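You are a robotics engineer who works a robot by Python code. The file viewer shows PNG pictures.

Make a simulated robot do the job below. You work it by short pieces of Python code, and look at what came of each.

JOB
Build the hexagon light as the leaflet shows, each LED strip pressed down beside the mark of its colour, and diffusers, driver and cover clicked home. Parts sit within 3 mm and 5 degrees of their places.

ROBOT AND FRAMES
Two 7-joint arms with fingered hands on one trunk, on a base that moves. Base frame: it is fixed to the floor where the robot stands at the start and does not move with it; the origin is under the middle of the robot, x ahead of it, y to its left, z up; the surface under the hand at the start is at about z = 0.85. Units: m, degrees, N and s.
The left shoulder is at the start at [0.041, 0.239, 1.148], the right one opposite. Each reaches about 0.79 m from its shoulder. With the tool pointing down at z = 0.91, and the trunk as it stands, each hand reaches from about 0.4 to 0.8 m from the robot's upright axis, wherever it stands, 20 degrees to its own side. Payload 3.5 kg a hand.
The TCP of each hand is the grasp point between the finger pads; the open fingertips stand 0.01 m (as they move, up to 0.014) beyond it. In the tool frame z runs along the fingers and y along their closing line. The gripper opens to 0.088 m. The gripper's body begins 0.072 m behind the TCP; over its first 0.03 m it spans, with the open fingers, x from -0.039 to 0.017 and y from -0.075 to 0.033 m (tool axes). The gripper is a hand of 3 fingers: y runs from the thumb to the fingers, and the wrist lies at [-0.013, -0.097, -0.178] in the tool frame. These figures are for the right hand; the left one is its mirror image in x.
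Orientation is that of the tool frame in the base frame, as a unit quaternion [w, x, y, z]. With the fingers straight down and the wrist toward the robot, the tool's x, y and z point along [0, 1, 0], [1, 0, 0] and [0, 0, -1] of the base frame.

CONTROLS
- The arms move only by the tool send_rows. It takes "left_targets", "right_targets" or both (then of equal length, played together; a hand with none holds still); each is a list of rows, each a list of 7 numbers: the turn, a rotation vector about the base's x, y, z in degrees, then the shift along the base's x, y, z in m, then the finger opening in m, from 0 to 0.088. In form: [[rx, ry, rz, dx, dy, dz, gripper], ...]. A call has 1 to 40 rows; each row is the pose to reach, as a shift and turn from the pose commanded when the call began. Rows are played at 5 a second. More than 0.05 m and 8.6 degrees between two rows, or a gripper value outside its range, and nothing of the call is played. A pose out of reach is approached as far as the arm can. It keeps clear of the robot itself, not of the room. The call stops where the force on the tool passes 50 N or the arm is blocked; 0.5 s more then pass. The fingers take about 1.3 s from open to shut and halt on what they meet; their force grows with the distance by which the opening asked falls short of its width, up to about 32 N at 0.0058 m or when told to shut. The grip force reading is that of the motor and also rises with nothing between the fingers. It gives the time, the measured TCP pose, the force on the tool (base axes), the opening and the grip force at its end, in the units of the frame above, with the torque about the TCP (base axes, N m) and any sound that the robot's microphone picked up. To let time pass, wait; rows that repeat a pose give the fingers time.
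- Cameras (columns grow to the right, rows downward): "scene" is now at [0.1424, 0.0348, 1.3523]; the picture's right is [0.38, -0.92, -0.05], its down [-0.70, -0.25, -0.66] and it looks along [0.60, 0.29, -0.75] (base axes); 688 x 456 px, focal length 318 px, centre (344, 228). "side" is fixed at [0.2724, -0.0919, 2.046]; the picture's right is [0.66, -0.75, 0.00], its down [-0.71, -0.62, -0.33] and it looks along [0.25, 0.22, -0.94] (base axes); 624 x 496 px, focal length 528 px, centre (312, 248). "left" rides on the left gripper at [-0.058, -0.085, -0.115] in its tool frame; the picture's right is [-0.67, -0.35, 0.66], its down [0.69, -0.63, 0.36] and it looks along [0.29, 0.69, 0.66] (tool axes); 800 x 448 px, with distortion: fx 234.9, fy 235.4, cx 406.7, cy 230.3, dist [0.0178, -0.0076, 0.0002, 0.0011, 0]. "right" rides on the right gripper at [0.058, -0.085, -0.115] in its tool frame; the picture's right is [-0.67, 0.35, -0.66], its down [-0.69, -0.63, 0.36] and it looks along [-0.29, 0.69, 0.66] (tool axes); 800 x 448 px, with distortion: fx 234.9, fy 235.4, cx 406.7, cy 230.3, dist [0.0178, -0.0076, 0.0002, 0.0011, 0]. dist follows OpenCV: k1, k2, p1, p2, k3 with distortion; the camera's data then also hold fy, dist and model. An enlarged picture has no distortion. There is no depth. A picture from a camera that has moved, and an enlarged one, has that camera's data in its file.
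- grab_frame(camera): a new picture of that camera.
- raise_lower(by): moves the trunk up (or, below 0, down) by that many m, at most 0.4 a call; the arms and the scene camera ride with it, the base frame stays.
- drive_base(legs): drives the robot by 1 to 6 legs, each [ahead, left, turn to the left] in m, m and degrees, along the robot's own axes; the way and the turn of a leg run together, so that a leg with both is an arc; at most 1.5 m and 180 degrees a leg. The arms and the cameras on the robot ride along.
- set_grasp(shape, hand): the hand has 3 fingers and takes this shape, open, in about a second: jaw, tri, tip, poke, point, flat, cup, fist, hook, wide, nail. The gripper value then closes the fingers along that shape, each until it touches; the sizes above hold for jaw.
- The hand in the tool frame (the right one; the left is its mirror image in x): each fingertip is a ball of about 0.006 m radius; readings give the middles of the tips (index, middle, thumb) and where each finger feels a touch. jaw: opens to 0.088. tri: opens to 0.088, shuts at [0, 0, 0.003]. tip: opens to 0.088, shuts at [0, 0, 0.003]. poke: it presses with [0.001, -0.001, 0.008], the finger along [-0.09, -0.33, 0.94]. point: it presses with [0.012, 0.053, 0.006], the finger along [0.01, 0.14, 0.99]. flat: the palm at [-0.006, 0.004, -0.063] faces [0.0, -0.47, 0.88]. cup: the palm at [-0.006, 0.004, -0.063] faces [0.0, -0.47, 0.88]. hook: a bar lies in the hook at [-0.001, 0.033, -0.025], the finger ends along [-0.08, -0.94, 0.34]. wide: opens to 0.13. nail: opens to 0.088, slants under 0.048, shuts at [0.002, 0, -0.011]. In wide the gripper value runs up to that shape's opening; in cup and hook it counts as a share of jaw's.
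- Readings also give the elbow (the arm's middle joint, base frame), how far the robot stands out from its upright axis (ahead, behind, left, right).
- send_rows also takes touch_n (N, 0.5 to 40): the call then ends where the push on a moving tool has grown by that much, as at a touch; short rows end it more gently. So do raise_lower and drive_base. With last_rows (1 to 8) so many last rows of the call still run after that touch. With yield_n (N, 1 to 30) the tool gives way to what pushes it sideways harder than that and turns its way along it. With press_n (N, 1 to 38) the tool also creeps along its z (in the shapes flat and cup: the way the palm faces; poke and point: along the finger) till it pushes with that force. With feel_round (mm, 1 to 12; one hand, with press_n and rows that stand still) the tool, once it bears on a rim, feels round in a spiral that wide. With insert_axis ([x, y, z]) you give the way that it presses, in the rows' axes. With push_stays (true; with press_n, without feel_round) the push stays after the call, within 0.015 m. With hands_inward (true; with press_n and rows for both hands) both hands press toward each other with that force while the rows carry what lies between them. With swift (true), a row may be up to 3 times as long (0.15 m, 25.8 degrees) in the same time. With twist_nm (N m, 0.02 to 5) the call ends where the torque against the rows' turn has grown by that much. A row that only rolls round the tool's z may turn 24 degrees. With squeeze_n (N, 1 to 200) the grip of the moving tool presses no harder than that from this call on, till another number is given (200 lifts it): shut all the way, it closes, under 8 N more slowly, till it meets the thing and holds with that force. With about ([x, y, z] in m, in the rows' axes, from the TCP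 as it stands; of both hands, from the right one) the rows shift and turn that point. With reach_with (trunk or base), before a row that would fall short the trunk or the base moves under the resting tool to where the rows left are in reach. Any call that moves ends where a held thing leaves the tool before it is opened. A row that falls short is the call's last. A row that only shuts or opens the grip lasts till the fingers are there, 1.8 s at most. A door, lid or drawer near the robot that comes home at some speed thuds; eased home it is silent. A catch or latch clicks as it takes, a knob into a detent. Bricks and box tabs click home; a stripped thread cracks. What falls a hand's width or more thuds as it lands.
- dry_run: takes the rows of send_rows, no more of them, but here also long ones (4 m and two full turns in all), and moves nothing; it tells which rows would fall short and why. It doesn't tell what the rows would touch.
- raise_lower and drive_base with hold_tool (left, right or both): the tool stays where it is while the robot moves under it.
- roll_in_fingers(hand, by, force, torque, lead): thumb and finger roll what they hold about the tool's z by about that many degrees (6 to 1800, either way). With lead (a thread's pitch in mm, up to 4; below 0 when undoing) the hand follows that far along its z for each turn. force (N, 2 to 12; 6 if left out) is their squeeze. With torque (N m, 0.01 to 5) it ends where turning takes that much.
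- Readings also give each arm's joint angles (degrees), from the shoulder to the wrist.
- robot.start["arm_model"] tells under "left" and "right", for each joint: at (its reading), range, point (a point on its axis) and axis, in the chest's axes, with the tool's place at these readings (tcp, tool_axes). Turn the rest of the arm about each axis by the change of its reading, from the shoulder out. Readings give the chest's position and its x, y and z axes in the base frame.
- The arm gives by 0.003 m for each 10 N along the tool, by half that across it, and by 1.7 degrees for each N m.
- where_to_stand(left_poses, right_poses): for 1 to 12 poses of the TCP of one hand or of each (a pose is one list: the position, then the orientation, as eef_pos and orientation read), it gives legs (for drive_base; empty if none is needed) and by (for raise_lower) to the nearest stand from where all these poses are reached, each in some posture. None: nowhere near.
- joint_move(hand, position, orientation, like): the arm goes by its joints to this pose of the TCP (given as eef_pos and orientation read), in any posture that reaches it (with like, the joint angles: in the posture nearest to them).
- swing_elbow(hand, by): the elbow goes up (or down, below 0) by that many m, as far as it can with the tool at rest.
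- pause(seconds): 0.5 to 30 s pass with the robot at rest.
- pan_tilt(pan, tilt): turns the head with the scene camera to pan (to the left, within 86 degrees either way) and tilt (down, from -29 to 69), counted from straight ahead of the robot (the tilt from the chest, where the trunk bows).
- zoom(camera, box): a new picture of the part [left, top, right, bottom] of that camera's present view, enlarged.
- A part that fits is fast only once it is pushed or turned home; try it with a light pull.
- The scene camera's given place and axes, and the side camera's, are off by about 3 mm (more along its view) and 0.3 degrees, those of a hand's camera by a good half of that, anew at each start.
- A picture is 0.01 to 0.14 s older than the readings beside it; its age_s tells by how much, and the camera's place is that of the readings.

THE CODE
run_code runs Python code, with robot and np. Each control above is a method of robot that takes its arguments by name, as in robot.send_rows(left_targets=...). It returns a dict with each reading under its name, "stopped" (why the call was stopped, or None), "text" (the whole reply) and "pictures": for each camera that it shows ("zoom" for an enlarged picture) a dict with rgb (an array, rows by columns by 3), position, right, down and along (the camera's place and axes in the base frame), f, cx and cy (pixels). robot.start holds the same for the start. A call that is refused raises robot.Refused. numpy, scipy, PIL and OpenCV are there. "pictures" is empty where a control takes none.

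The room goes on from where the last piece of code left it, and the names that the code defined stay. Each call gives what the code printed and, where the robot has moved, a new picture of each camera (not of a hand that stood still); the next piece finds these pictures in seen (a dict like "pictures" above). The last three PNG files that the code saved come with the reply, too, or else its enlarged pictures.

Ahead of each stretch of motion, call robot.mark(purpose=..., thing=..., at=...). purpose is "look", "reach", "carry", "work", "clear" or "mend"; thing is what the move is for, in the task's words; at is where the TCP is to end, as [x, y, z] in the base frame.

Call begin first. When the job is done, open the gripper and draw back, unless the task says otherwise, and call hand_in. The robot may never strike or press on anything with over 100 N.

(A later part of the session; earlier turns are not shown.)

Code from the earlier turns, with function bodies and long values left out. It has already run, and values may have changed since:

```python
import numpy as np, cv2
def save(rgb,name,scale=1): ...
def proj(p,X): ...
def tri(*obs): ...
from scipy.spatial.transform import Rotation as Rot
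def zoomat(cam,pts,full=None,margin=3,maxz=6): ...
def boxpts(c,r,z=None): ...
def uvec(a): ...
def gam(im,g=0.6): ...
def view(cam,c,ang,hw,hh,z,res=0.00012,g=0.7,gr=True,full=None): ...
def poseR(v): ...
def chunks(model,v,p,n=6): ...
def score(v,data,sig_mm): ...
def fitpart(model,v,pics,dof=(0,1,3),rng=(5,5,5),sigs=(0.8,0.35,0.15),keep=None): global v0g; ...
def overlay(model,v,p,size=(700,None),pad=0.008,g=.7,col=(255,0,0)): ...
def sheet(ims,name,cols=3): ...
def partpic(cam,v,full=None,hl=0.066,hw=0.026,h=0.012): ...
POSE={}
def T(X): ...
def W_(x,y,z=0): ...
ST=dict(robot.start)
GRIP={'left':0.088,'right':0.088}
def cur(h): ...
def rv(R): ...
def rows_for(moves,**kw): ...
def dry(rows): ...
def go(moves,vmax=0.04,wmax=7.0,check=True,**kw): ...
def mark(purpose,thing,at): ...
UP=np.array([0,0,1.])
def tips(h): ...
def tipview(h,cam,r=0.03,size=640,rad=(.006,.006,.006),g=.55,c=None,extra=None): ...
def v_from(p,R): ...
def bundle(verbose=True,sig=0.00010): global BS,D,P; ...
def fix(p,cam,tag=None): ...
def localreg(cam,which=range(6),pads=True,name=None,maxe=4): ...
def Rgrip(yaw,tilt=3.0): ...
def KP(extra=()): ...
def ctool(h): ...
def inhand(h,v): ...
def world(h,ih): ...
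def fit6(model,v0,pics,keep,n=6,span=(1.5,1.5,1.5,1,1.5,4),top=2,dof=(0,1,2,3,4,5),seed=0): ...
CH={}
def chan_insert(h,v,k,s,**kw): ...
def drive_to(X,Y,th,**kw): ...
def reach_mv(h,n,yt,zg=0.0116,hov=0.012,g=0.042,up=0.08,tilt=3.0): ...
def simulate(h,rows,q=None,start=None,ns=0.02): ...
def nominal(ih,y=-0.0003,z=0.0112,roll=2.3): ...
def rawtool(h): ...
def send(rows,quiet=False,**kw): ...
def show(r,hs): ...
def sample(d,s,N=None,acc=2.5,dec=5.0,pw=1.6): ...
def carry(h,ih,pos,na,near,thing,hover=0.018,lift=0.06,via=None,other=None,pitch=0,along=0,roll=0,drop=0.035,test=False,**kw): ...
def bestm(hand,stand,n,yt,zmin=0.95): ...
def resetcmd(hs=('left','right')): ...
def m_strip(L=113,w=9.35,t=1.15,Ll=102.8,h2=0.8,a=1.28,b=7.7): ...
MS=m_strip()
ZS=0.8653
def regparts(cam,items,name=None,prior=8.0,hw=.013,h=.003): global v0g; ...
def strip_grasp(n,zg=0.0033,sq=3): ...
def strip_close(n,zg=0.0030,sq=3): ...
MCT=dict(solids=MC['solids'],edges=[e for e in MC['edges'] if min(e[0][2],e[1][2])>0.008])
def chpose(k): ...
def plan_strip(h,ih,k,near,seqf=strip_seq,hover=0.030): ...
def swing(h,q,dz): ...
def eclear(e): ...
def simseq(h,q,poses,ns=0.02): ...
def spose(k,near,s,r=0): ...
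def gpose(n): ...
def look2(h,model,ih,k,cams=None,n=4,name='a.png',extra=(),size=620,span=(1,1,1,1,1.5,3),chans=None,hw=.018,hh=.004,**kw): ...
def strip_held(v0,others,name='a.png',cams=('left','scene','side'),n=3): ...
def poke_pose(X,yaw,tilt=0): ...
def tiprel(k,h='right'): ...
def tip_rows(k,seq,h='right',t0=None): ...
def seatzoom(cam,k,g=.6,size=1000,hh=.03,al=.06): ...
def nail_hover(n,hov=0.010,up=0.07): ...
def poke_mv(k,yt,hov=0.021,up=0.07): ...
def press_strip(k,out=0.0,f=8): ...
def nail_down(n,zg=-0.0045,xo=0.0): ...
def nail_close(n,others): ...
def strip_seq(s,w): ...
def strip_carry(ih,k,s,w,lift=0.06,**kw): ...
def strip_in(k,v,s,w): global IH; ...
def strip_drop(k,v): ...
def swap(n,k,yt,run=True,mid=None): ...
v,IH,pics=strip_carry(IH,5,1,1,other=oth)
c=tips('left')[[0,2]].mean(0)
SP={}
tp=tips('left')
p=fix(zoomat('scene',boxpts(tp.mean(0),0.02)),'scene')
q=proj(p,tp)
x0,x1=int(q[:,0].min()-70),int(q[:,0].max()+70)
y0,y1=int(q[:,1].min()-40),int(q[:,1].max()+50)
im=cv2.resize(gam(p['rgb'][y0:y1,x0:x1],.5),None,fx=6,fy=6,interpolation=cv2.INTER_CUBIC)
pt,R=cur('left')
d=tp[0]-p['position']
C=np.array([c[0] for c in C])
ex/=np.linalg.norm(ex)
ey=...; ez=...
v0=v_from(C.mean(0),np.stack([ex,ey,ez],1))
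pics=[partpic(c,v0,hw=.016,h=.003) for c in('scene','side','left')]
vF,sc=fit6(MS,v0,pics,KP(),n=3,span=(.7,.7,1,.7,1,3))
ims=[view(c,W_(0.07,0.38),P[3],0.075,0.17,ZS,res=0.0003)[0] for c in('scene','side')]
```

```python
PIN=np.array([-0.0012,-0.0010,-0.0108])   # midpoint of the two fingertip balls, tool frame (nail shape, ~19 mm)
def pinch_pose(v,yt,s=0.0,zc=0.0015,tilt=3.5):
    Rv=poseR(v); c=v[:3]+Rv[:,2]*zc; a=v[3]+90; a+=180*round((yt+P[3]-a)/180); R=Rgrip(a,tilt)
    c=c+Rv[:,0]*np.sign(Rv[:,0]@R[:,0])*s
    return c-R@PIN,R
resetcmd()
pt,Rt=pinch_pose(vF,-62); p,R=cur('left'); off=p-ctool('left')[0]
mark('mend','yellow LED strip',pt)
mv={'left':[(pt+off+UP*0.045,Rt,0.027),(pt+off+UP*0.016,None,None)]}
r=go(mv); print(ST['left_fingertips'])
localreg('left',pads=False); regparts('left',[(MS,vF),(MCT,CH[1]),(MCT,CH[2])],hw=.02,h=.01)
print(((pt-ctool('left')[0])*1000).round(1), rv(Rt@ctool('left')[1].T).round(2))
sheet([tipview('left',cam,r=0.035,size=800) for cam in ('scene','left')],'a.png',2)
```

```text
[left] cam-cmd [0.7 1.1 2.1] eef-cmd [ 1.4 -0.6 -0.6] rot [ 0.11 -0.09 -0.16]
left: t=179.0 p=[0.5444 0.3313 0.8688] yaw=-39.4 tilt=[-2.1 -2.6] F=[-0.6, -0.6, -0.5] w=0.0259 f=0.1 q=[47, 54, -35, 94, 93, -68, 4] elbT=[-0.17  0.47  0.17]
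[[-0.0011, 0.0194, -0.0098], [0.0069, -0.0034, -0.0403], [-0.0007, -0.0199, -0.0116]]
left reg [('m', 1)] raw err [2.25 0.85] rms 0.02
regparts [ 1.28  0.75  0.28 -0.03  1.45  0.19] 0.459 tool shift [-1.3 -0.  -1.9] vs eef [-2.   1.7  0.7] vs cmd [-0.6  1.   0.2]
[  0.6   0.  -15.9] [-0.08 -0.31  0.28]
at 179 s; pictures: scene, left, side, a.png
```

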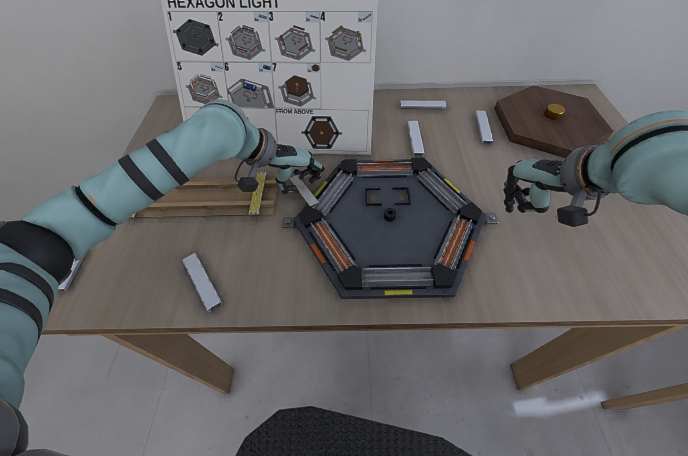

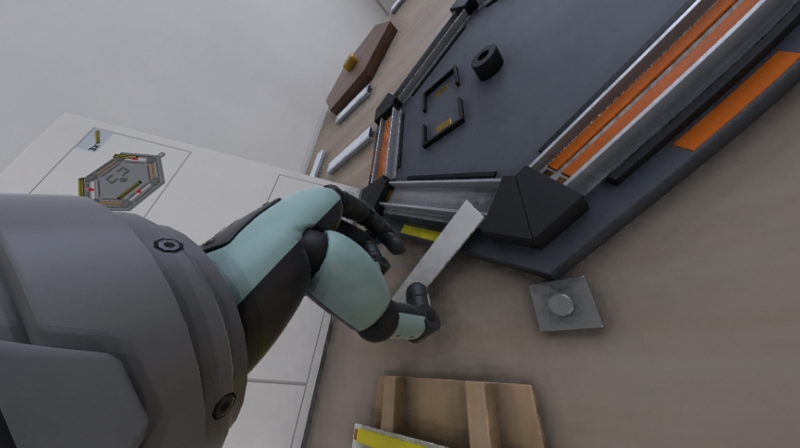

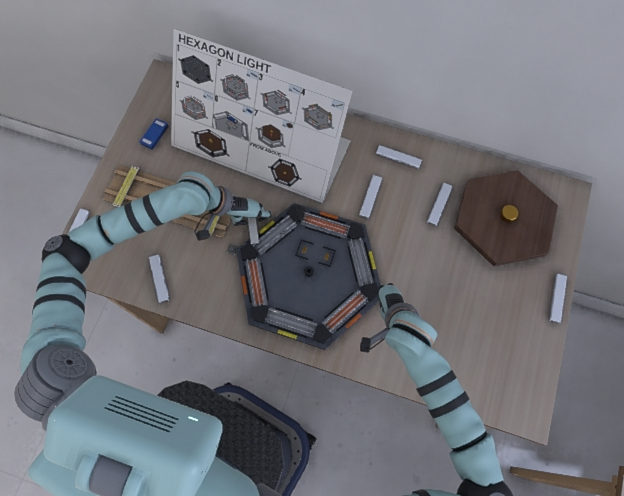

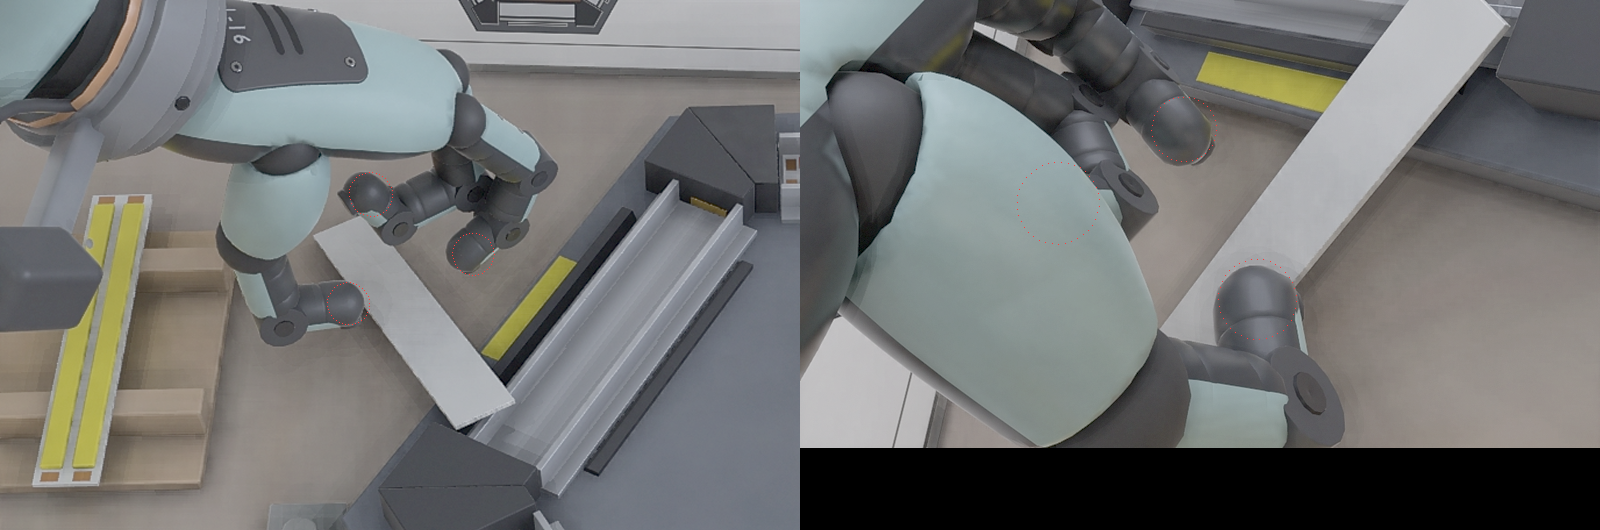

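```python
def pinch_down(pt,Rt,touch=3):
    h='left'; p,R=ctool(h); d=pt-p; w=rv(Rt@R.T); print('delta',(d*1000).round(1),w.round(2)); g=GRIP[h]
    fr=[.2,.5,.78,.94,1]; rows=[np.r_[w*min(1,f*2),d[:2]*min(1,f*2),d[2]*f,g] for f in fr]
    return send({h:np.array(rows)},touch_n=touch)
def balls(v):
    # fingertip centres in the strip's frame (mm), z from the white back
    p,R=ctool('left'); tp=np.array(ST['left_fingertips'])[[0,2]]@R.T+p; return ((tp-v[:3])@poseR(v)*1000).round(1).tolist()
r=pinch_down(pt,Rt)
localreg('left',pads=False); regparts('left',[(MS,vF),(MCT,CH[1]),(MCT,CH[2])],hw=.02,h=.01)
print(((pt-ctool('left')[0])*1000).round(1), rv(Rt@ctool('left')[1].T).round(2),balls(vF))
sheet([tipview('left',cam,r=0.025,size=800) for cam in ('scene','left')],'a.png',2)
```

```text
delta [  0.6   0.  -15.9] [-0.08 -0.31  0.28]
  [left] cam-cmd [ 1.   0.8 -0.1] eef-cmd [ 2.3 -0.3 -0.2] rot [ 0.21 -0.02  0.07]
left: t=180.2 p=[0.5459 0.3317 0.8533] yaw=-38.9 tilt=[-2. -3.] F=[0.1, 0.1, -0.4] w=0.0259 f=0.0 q=[46, 52, -35, 93, 91, -66, 2] elbT=[-0.18  0.47  0.16]
left no marks
regparts [ 0.39  0.81 -0.43  1.06  0.28 -0.16] 0.462 tool shift [-0.6  0.  -0.3] vs eef [-1.9  1.1 -0.2] vs cmd [ 0.4  0.9 -0.4]
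[-1.   0.2  0.6] [ 0.11  0.24 -0.22] [[-0.7, -21.3, 2.0], [-1.1, 18.1, 1.9]]
at 180 s; pictures: scene, left, side, a.png
```

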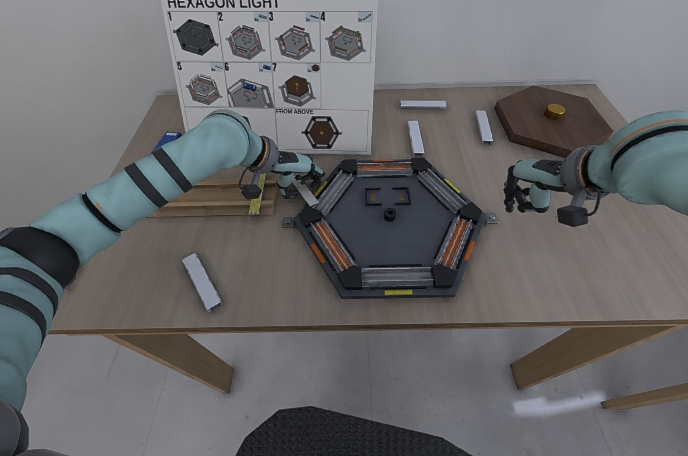

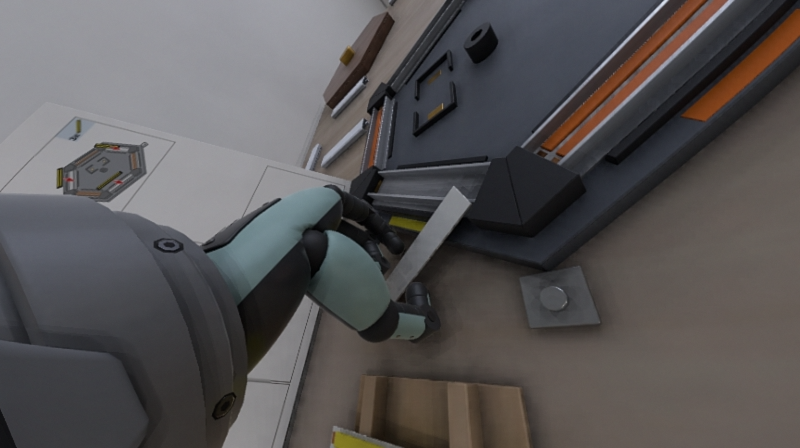

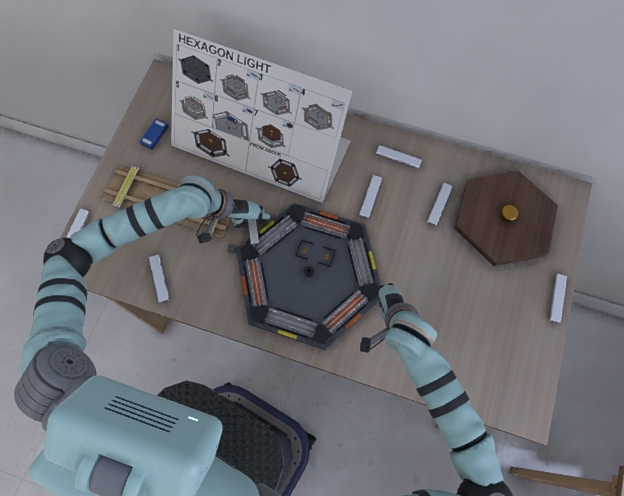

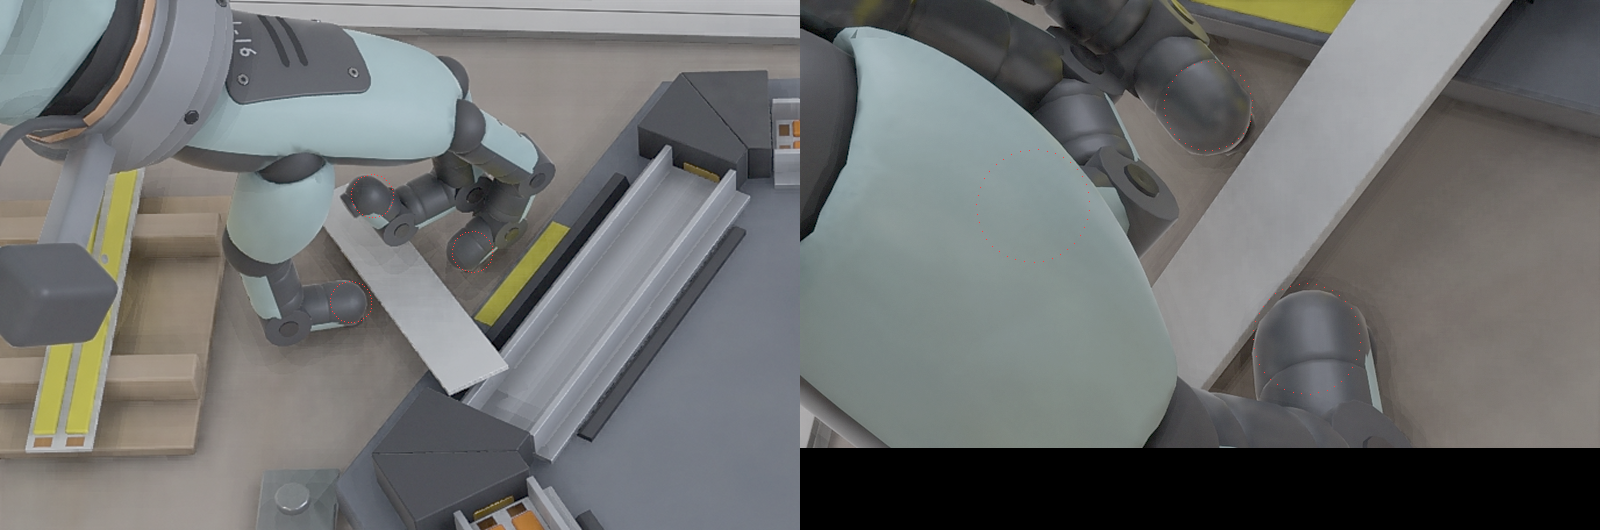

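```python
def pinch_close(pt,v0,reg,sq=2,cams=('left','scene','side'),name='a.png'):
    d=pt-ctool('left')[0]; d=d if np.linalg.norm(d)>0.0005 else d*0
    rows=([np.r_[0,0,0,d,GRIP['left']]] if np.linalg.norm(d)>0.001 else [])+[np.r_[0,0,0,d,0.0]]
    r=send({'left':np.array(rows)},squeeze_n=sq); print(ST['left_fingertips'])
    return pinch_look(v0,reg,cams,name)
def pinch_look(v0,reg,cams=('left','scene','side'),name='a.png',span=(.7,.7,1,.7,1,3),n=3):
    global IH
    regparts('left',reg,hw=.02,h=.01)
    pics=[partpic(c,v0,hw=.016,h=.003) for c in cams]
    v,sc=fit6(MS,v0,pics,KP(),n=n,span=span); IH=inhand('left',v); print(round(sc,3),'moved',((v-v0)*[1000,1000,1000,1,1,1]).round(1),'balls',balls(v),'T',(T(v[:3])*1000).round(1),(v[3:]-[P[3],0,0]).round(1))
    sheet([overlay(MS,v,p,(620,)) for p in pics],name); return v
v=pinch_close(pt+UP*0.0002,vF,[(MCT,CH[1]),(MCT,CH[2]),(MS,vF)])
```

```text
[left] cam-cmd [1.2 0.5 0.4] eef-cmd [ 0.8 -1.8 -0.6] rot [0.2  0.03 0.04]
left: t=181.5 p=[0.5434 0.3303 0.8536] yaw=-38.9 tilt=[-2. -3.] F=[-0.4, 0.7, -0.6] w=0.015 f=1.8 q=[46, 52, -35, 93, 91, -66, 3] elbT=[-0.18  0.47  0.16]
  stopped:  {'left_touch': [[-0.0024, 0.0079, -0.0104], None, [-0.0021, -0.0105, -0.0104]]}
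[[-0.0012, 0.012, -0.0099], [0.0072, -0.0025, -0.0426], [-0.0029, -0.0165, -0.0127]]
regparts [ 1.14 -0.01 -0.28  0.41  0.91  0.49] 0.456 tool shift [-1.3 -0.7 -0.9] vs eef [-0.9  1.6  0.2] vs cmd [-0.1 -0.2 -0.5]
0.464 moved [-0.3  0.1 -0.   0.3 -0.4  0.4] balls [[1.0, -13.6, 2.1], [2.9, 15.0, 0.6]] T [ 72.6 168.3  14.7] [-151.8  -12.2 -178.4]
at 181 s; pictures: scene, left, side, a.png
```

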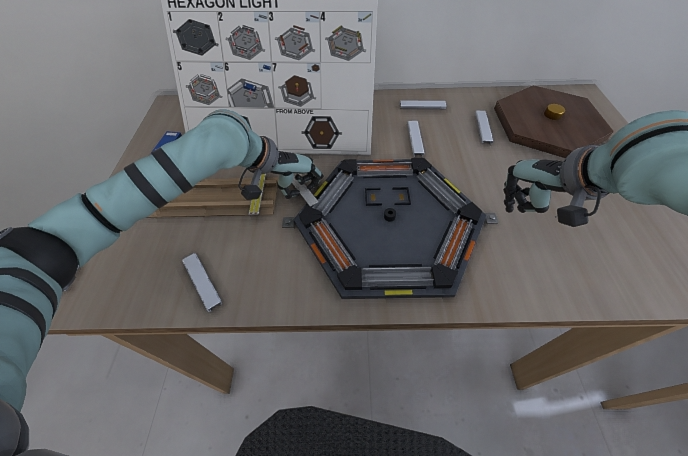

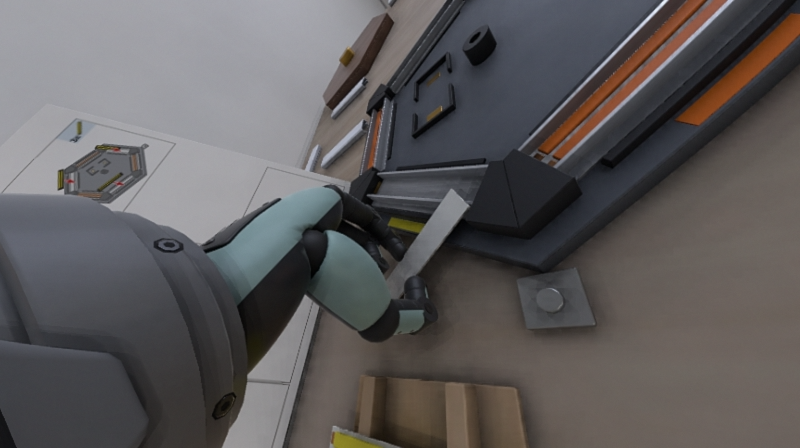

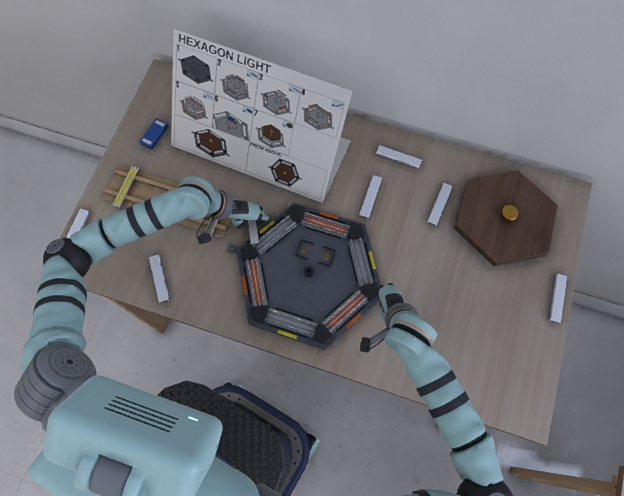

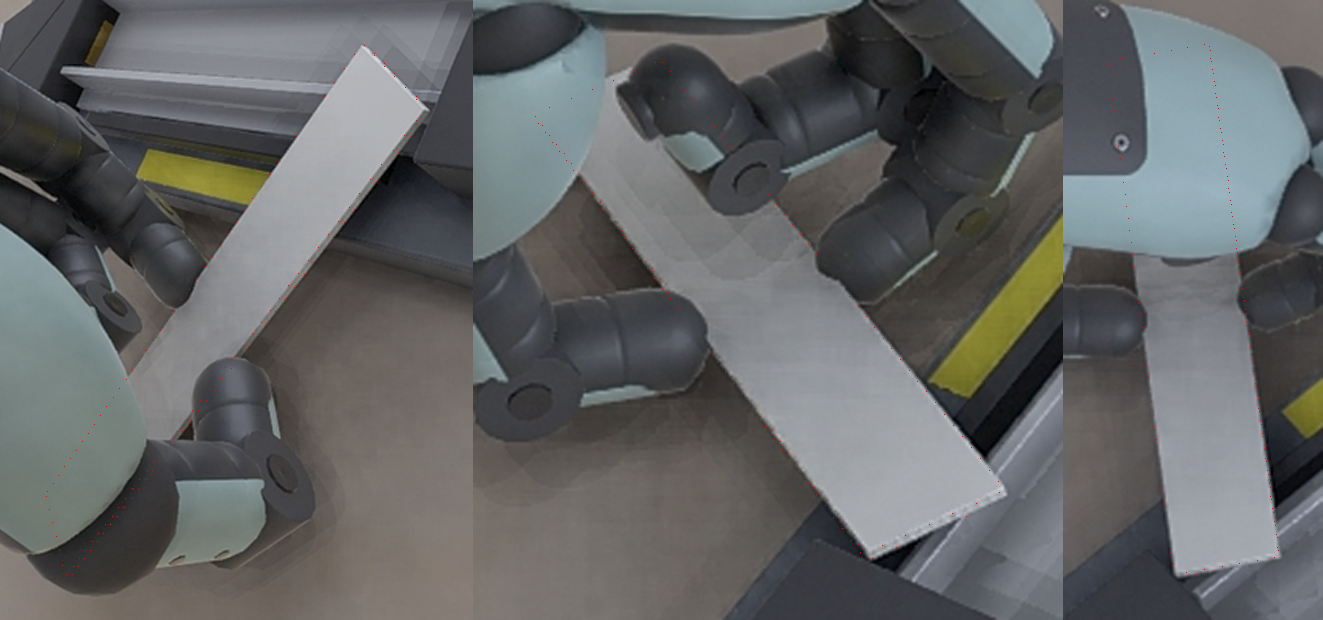

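```python
p,R=cur('left'); pc,Rc_=ctool('left')
dR=Rot.from_rotvec([0,0,np.radians((P[3]-180)-v[3])]).as_matrix()
tg=W_(0.0685,0.335); tg[2]=ZS+0.003
pend=tg+dR@(pc-v[:3])+(p-pc); Rend=dR@R
mark('mend','yellow LED strip',pend)
mv={'left':[(p+UP*0.04,None,None),(pend+UP*0.036,Rend,None),(pend+UP*0.007,None,None)]}
rows=rows_for(mv)['left']; last=rows[-1]
rows=np.vstack([rows]+[last+np.r_[0,0,0,0,0,-z,0] for z in(0.002,0.004,0.0055,0.0066)]); print(len(rows),dry({'left':rows})[:30])
r=send({'left':rows}); print(ST['left_fingertips'])
v0=np.r_[tg,P[3]-180,0,180]
v=pinch_look(v0,[(MS,POSE['s6']),(MS,POSE['s1'])],span=(1.5,1.5,1,1.5,2,3))
```

```text
14 every row is in reach
left fin
  [left] cam-cmd [-2.2  0.6 -0.2] eef-cmd [ 0.8 -0.  -0. ] rot [ 0.06  0.03 -0.24]
left: t=184.5 p=[0.4741 0.4836 0.8571] yaw=-67.5 tilt=[-3.4 -1.5] F=[-0.6, 0.0, -0.3] w=0.0145 f=2.0 q=[40, 62, -25, 72, 134, -94, -47] elbT=[-0.2   0.51  0.19]
  stopped:  {'left_touch': [[-0.0023, 0.0074, -0.0104], None, [-0.0016, -0.0114, -0.0094]]}
[[-0.0012, 0.012, -0.0099], [0.0072, -0.0025, -0.0426], [-0.0029, -0.0165, -0.0127]]
regparts [-0.68  0.29  1.2  -0.87 -0.02  0.22] 0.419 tool shift [ 1.5  0.  -0.5] vs eef [-1.5  0.6 -0.7] vs cmd [-0.7  0.6 -0.7]
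0.482 moved [-0.9  1.5  0.5  0.1 -0.6  2.5] balls [[1.4, -14.3, 2.5], [3.0, 14.2, 0.2]] T [ 68.3 336.8  17.8] [-179.9   -0.6  182.5]
at 185 s; pictures: scene, left, side, a.png
```

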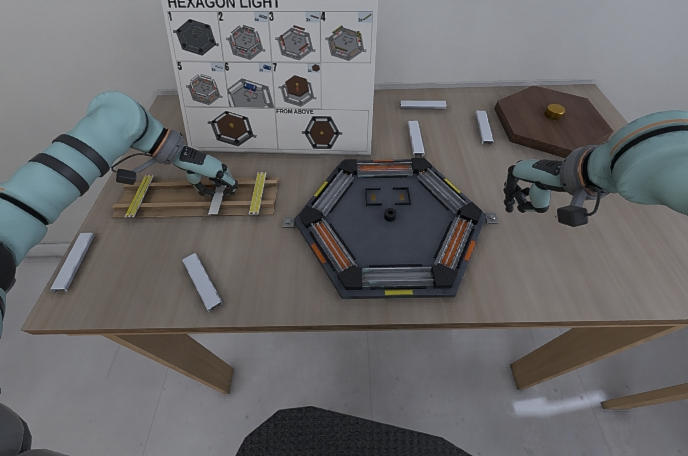

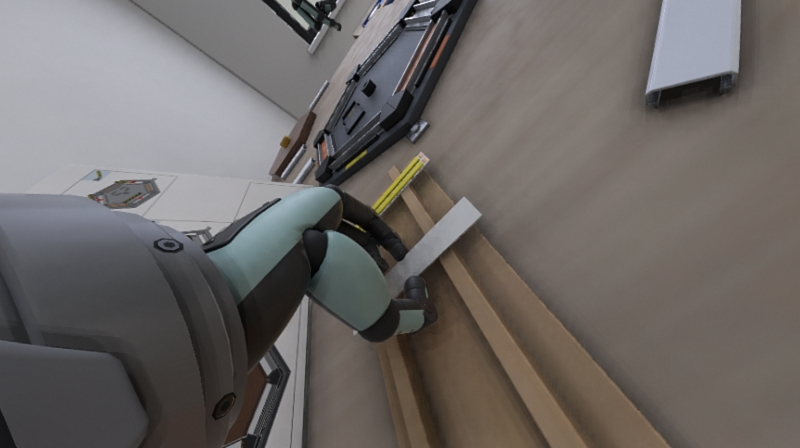

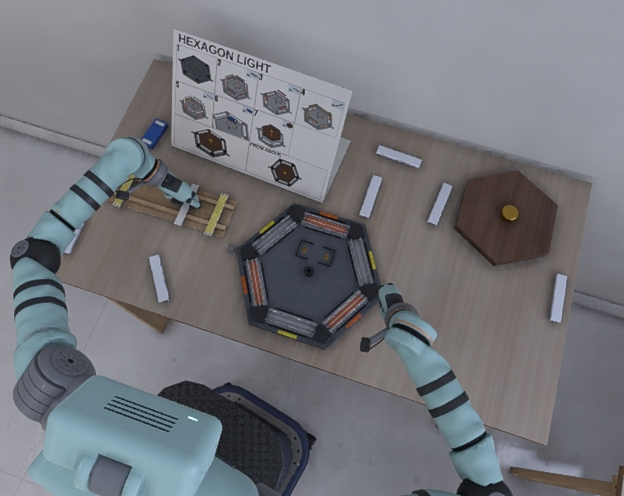

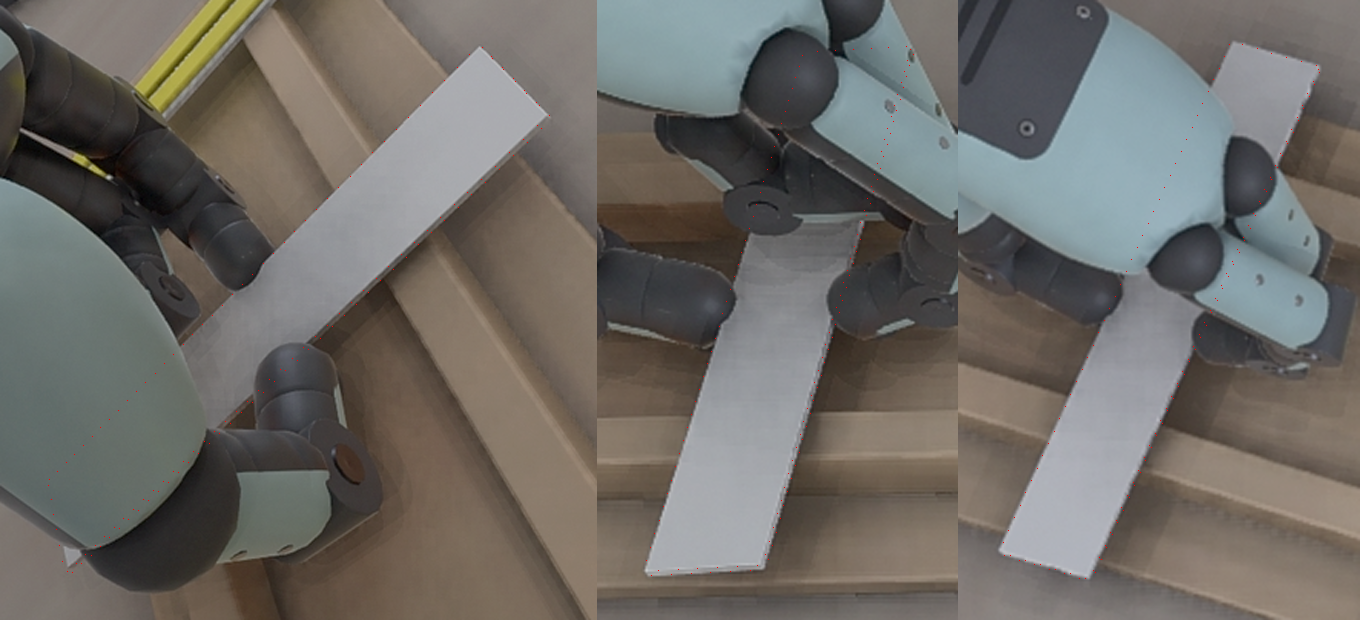

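```python
vR=v.copy(); vR[4]=0; vR[5]=180; vR[2]=ZS+0.003
PIN=np.array([-0.0015,-0.0015,-0.0108])
pt,Rt=pinch_pose(vR,-90,s=-0.050); pc,Rc_=ctool('left'); d=pt-pc; w=rv(Rt@Rc_.T); print((d*1000).round(1),w.round(2))
mark('mend','yellow LED strip',pt)
r=send({'left':np.array([np.r_[0,0,0,0,0,-0.0003,0.027]])},quiet=True)
p,R=cur('left'); pc,Rc_=ctool('left'); off=p-pc
mv={'left':[(p+UP*0.022,None,None),(pt+off+UP*0.022,Rt@Rc_.T@R,None),(pt+off+UP*0.006,None,None)]}
r=go(mv,vmax=0.02)
regparts('left',[(MS,POSE['s6']),(MS,POSE['s1']),(MS,vR)],hw=.02,h=.01)
pics=[partpic(c,vR,hw=.016,h=.003) for c in('scene','side')]
vR,sc=fitpart(MS,vR,pics,dof=(0,1,3),rng=(2,2,1.6),keep=KP(),sigs=(.6,.4,.2,.13)); print(sc,T(vR[:3])*1000,vR[3]-P[3])
regparts('left',[(MS,POSE['s6']),(MS,POSE['s1']),(MS,vR)],hw=.02,h=.01)
pt,Rt=pinch_pose(vR,-90,s=-0.050); print(((pt-ctool('left')[0])*1000).round(1),balls(vR))
sheet([tipview('left',cam,r=0.025,size=800) for cam in ('scene','left')],'a.png',2)
```

```text
[-44.8 -18.   -0.3] [-0.01  0.13  0.21]
  [left] cam-cmd [ 0.1  2.2 -0.6] eef-cmd [ 2.2  2.3 -0.7] rot [ 0.11 -0.09 -0.04]
left: t=187.5 p=[0.4293 0.4665 0.8625] yaw=-66.9 tilt=[-3.3 -1.6] F=[-0.1, 0.5, 0.0] w=0.0262 f=0.1 q=[30, 68, -20, 88, 133, -87, -44] elbT=[-0.24  0.54  0.19]
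regparts [ 0.08  0.45  0.57 -0.42  0.01  0.86] 0.426 tool shift [ 0.6  0.3 -0.6] vs eef [-1.5  0.3 -0.5] vs cmd [ 0.7  2.6 -1.2]
0.46868500472789587 [ 68.  336.4  17.2] -178.70133067627876
regparts [ 0.21 -0.33  0.7  -1.13 -0.18  0.17] 0.441 tool shift [ 0.4 -0.  -0.6] vs eef [-1.7 -0.1 -0.5] vs cmd [ 0.5  2.2 -1.2]
[ 0.4 -1.5 -5.9] [[50.0, -18.2, -4.7], [49.6, 21.1, -3.3]]
at 188 s; pictures: scene, left, side, a.png
```

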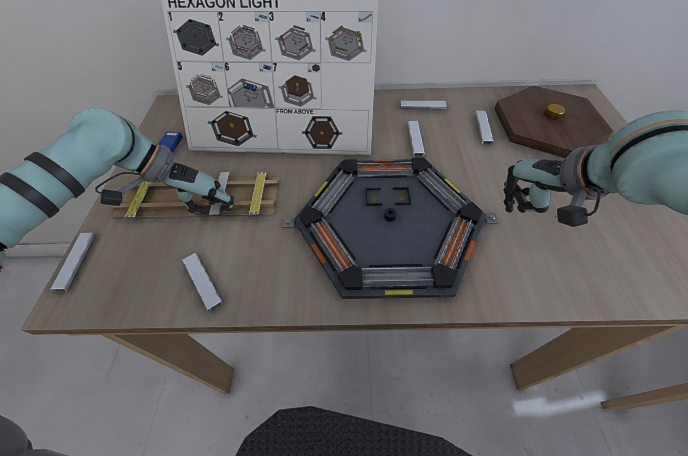

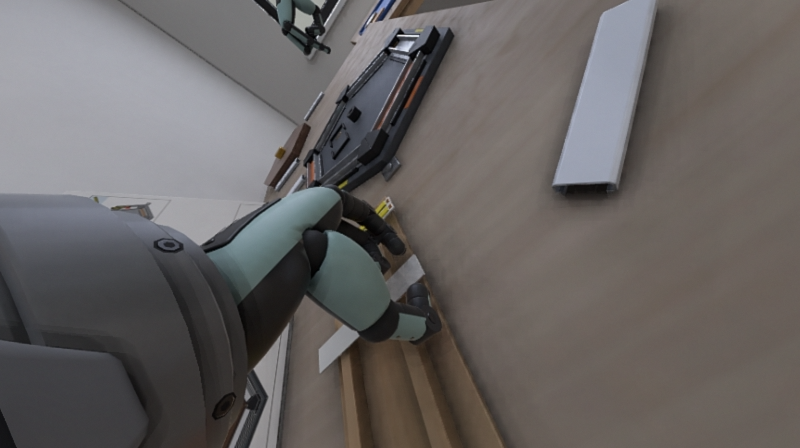

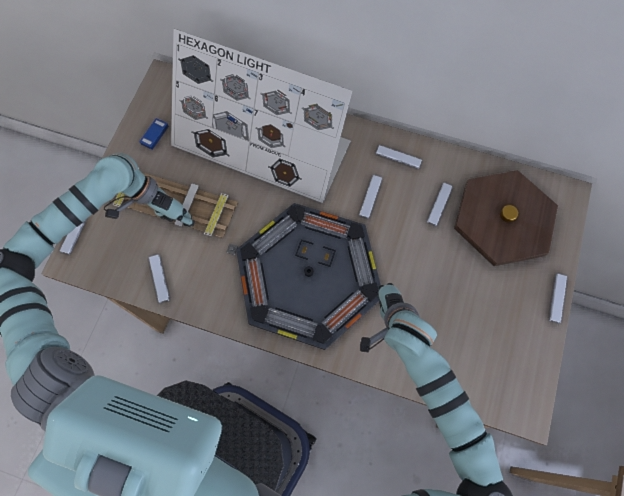

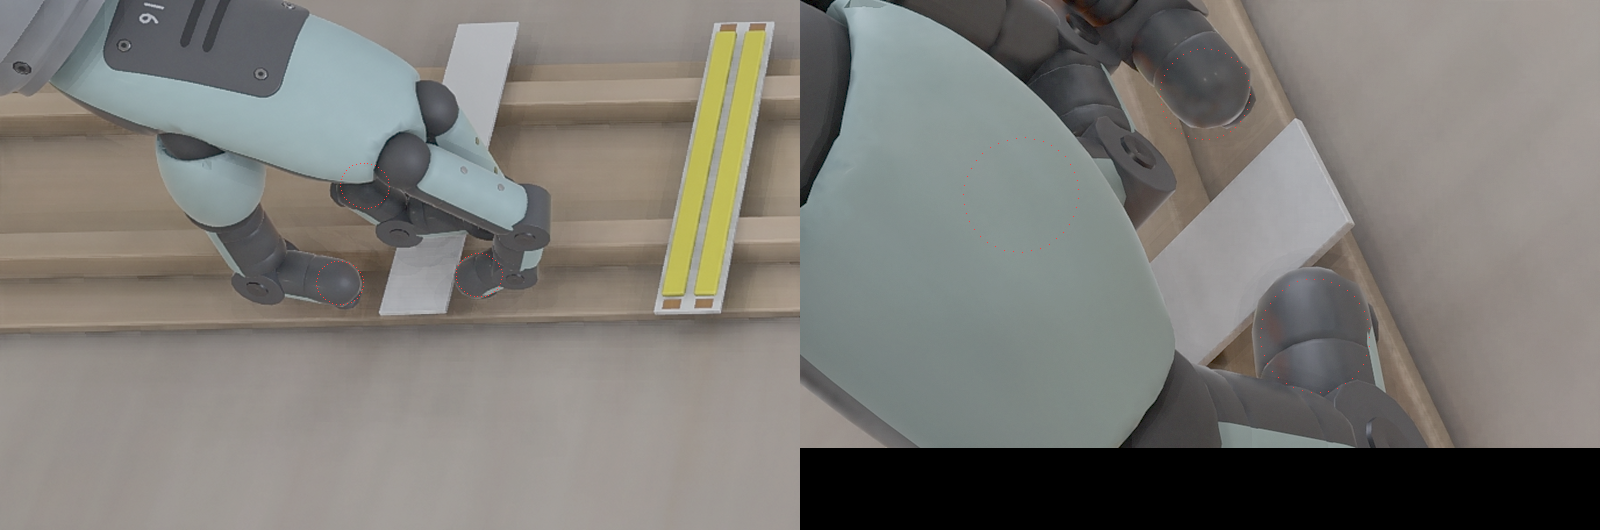

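```python
h='left'; p,R=ctool(h); d=pt-p; w=rv(Rt@R.T); g=GRIP[h]
r=send({h:np.array([np.r_[w*f,d*f,g] for f in(.5,.88,1)])},touch_n=3)
REG=[(MS,POSE['s6']),(MS,POSE['s1'])]
regparts('left',REG+[(MS,vR)],hw=.02,h=.01); e=(pt-ctool('left')[0])*1000; print(e.round(1),balls(vR))
if np.linalg.norm(e)<2.5: v=pinch_close(pt,vR,REG+[(MS,vR)])
```

```text
[left] cam-cmd [-1.1  1.7  0.9] eef-cmd [ 2.   1.2 -0.5] rot [ 0.13 -0.09 -0.3 ]
left: t=188.4 p=[0.4295 0.4639 0.8568] yaw=-66.4 tilt=[-3.3 -1.4] F=[-1.3, 1.0, -1.3] w=0.0262 f=0.1 q=[30, 68, -21, 88, 132, -86, -44] elbT=[-0.24  0.54  0.19]
regparts [-0.01  0.13  1.69 -0.93 -0.01  0.54] 0.436 tool shift [ 1.2 -0.3 -1.2] vs eef [-1.8  0.2  0.2] vs cmd [ 0.2  1.4 -0.3]
[ 0.3  0.8 -0.9] [[50.7, -20.4, 0.3], [50.7, 18.9, 1.7]]
  [left] cam-cmd [ 0.9  1.2 -0.2] eef-cmd [ 0.1  1.2 -0.5] rot [ 0.13 -0.16 -0.4 ]
left: t=189.9 p=[0.428  0.4648 0.8559] yaw=-66.4 tilt=[-3.3 -1.4] F=[0.4, 1.3, -0.2] w=0.0138 f=1.2 q=[29, 68, -21, 88, 132, -86, -44] elbT=[-0.24  0.54  0.19]
  stopped:  {'left_touch': [[-0.0022, 0.0074, -0.0096], None, [-0.0023, -0.0112, -0.011]]}
[[-0.0018, 0.012, -0.0097], [0.0072, -0.0033, -0.0416], [-0.0016, -0.0157, -0.0112]]
regparts [ 0.66 -0.05 -1.31 -0.2   0.55 -0.54] 0.441 tool shift [-1.5  0.8  0.1] vs eef [-0.7  0.8  0.4] vs cmd [-0.6  2.  -0.1]
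0.484 moved [ 0.9  0.3 -0.7 -0.7  0.  -0.4] balls [[51.5, -13.2, 0.8], [51.5, 14.5, 1.2]] T [ 68.9 336.3  16.5] [-179.4    0.   179.6]
at 190 s; pictures: scene, left, side, a.png
```

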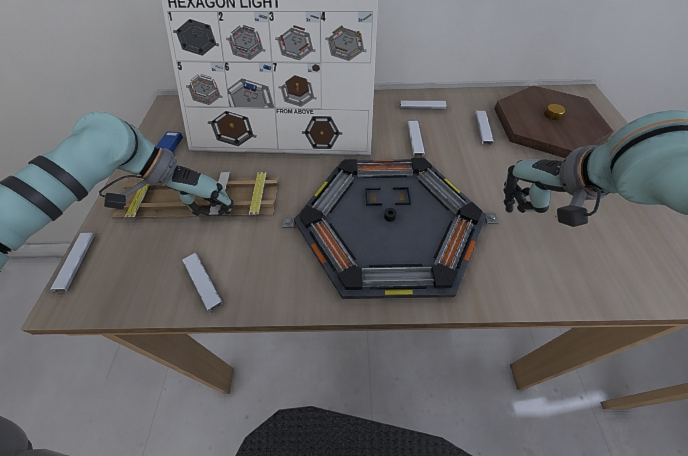

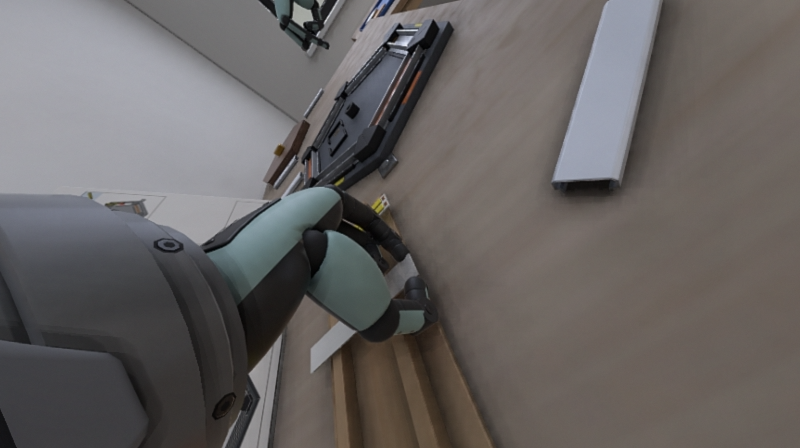

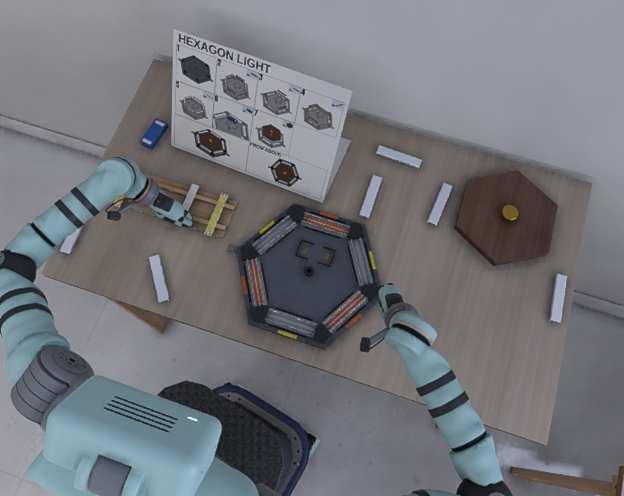

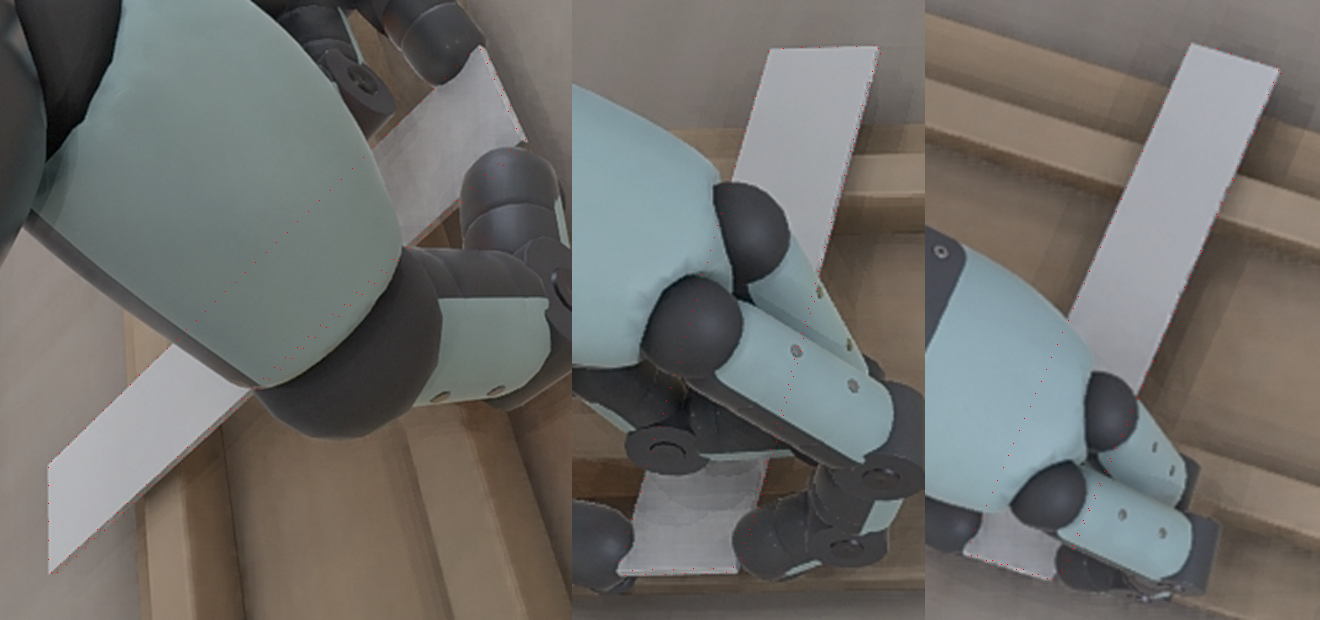

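```python
def pivT(): 
    p,R=ctool('left'); return T(p+R@np.array([-0.002,-0.0017,-0.0104]))*1000
def piv_rows(pts):
    t0=pivT(); return np.array([np.r_[0,0,0,uvec(P[3])*(x-t0[0])/1000+UP*(z-t0[2])/1000,0.0] for x,z in pts])
print(pivT())
pts=[(17.5,19),(18,26),(19,36),(20,48),(21,60),(21,72),(21,84),(20,95),(19,105),(17,113),(15,119),(13.5,123),(12.5,125.5),(12,126.5)]
rows=piv_rows(pts); print(dry({'left':rows})[:30]); mark('mend','yellow LED strip',cur('left')[0]+rows[-1,3:6])
r=send({'left':rows}); print(ST['left_fingertips'])
regparts('left',REG,hw=.02,h=.01); print(pivT())
def flipview(size=760):
    t=pivT()/1000; pts=np.array([W_(x,t[1]+y,z) for x in(-0.01,0.13) for y in(-.02,.02) for z in(0,max(t[2],0.03))]); ps=[fix(zoomat(c,pts),c) for c in('scene','side','left','right')]
    sheet([cv2.resize(gam(p['rgb'],.7),None,fx=size/p['rgb'].shape[1],fy=size/p['rgb'].shape[1],interpolation=cv2.INTER_CUBIC) for p in ps[:3]],'a.png',3); return ps
ps=flipview()
```

```text
[ 17.1 336.3  15.5]
every row is in reach
left fin
  [left] cam-cmd [-0.4  0.8  0. ] eef-cmd [ 0.7 -0.  -0.6] rot [ 0.19 -0.12 -0.33]
left: t=192.9 p=[0.4239 0.4616 0.9668] yaw=-66.4 tilt=[-3.3 -1.4] F=[-0.1, -0.4, -0.1] w=0.014 f=1.6 q=[36, 79, -18, 94, 144, -92, -33] elbT=[-0.24  0.56  0.25]
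  stopped:  {'left_touch': [[-0.0019, 0.0073, -0.0104], None, [-0.0017, -0.0115, -0.0111]]}
[[-0.0018, 0.012, -0.0097], [0.0069, -0.0035, -0.0429], [-0.0016, -0.0157, -0.0112]]
regparts [ 0.02  0.16 -0.41 -0.24  0.39 -0.03] 0.459 tool shift [-0.3  0.5 -0. ] vs eef [-1.4  1.3  0.6] vs cmd [-0.7  1.3 -0. ]
[ 11.7 335.7 126.6]
at 193 s; pictures: scene, left, side
```

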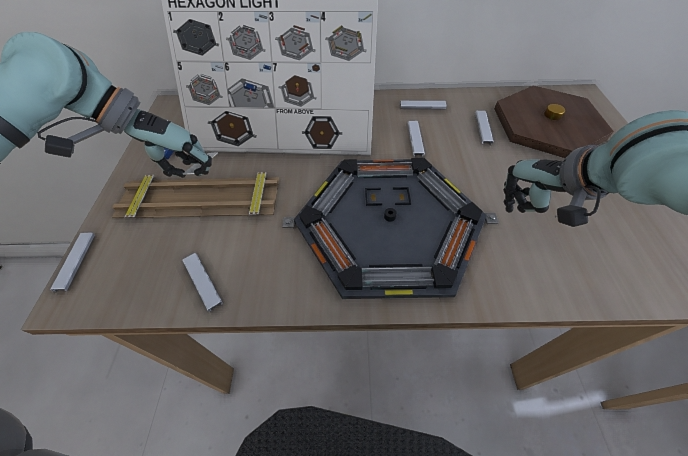

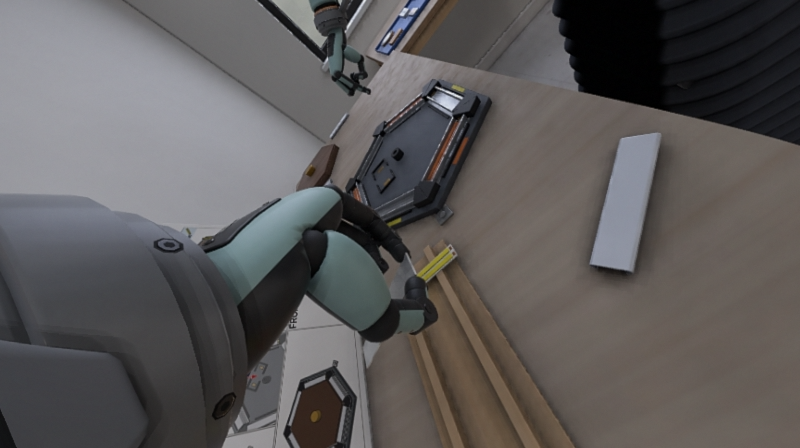

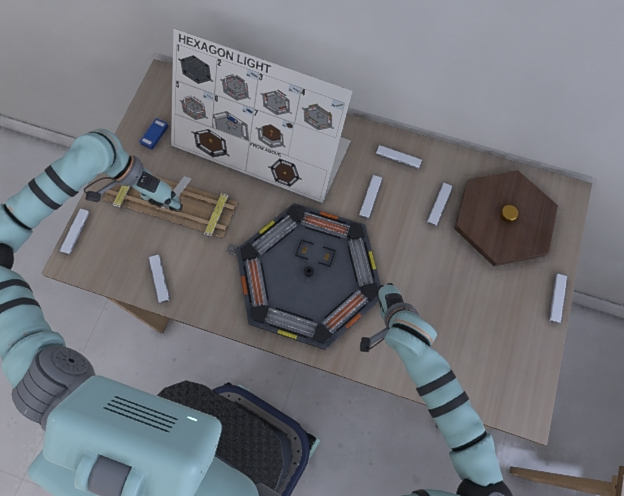

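```python
def hang_v(slope,L=0.0515,yaw=None):
    # strip pose for a slope below the horizontal, free end toward +X (slope>90: toward -X)
    p,R=ctool('left'); pv=p+R@np.array([-0.002,-0.0017,-0.0104]); a=np.radians(slope); u=uvec(P[3]+0.6)
    ex=-(u*np.cos(a)-UP*np.sin(a)); ez=-(u*np.sin(a)+UP*np.cos(a)); ey=np.cross(ez,ex)
    return v_from(pv-ex*L-ez*0.0012,np.stack([ex,ey,ez],1))
def hang_fit(lo,hi,cams=('left','scene','side')):
    global v0g
    t=pivT()/1000; best=[]
    pts=np.vstack([[hang_v(s)[:3]+poseR(hang_v(s))[:,0]*a for a in(-.062,.062)] for s in np.linspace(lo,hi,4)]); pts=np.vstack([pts+uvec(P[3]+90)*b for b in(-.015,.015)])
    ps=[fix(zoomat(c,pts),c) for c in cams]; kp=KP()
    for s in np.arange(lo,hi,1.0):
        v=hang_v(s); v0g=v; data=[]
        for p in ps:
            ch,W=chunks(MS,v,p); m=np.array([kp(p,c@poseR(v).T+v[:3],c) for c in ch]); 
            if m.any(): data.append((p,ch[m],W[m]))
        best.append((score(v,data,1.0)/sum(d[2].sum() for d in data),s))
    s=max(best)[1]; print('slope',s,max(best)[0]); return hang_v(s),ps
vh,ps=hang_fit(10,70)
sheet([overlay(MS,vh,p,(620,),pad=.02) for p in ps],'b.png')
v=pinch_look(vh,REG,span=(.7,.7,1,1,1.5,3))
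```

```text
slope 24.0 0.40332775147472344
regparts [ 0.32  0.34 -0.04 -0.04  0.2   0.28] 0.458 tool shift [-0.2  0.3 -0.4] vs eef [-1.3  1.1  0.2] vs cmd [-0.5  1.1 -0.4]
0.383 moved [ 0.1 -0.5 -0.2 -0.5  0.1  0.3] balls [[51.0, -13.8, 1.0], [51.1, 13.9, 1.1]] T [ 59.1 335.7 106.5] [-179.9  -23.9 -179.7]
at 193 s; pictures: b.png, a.png
```

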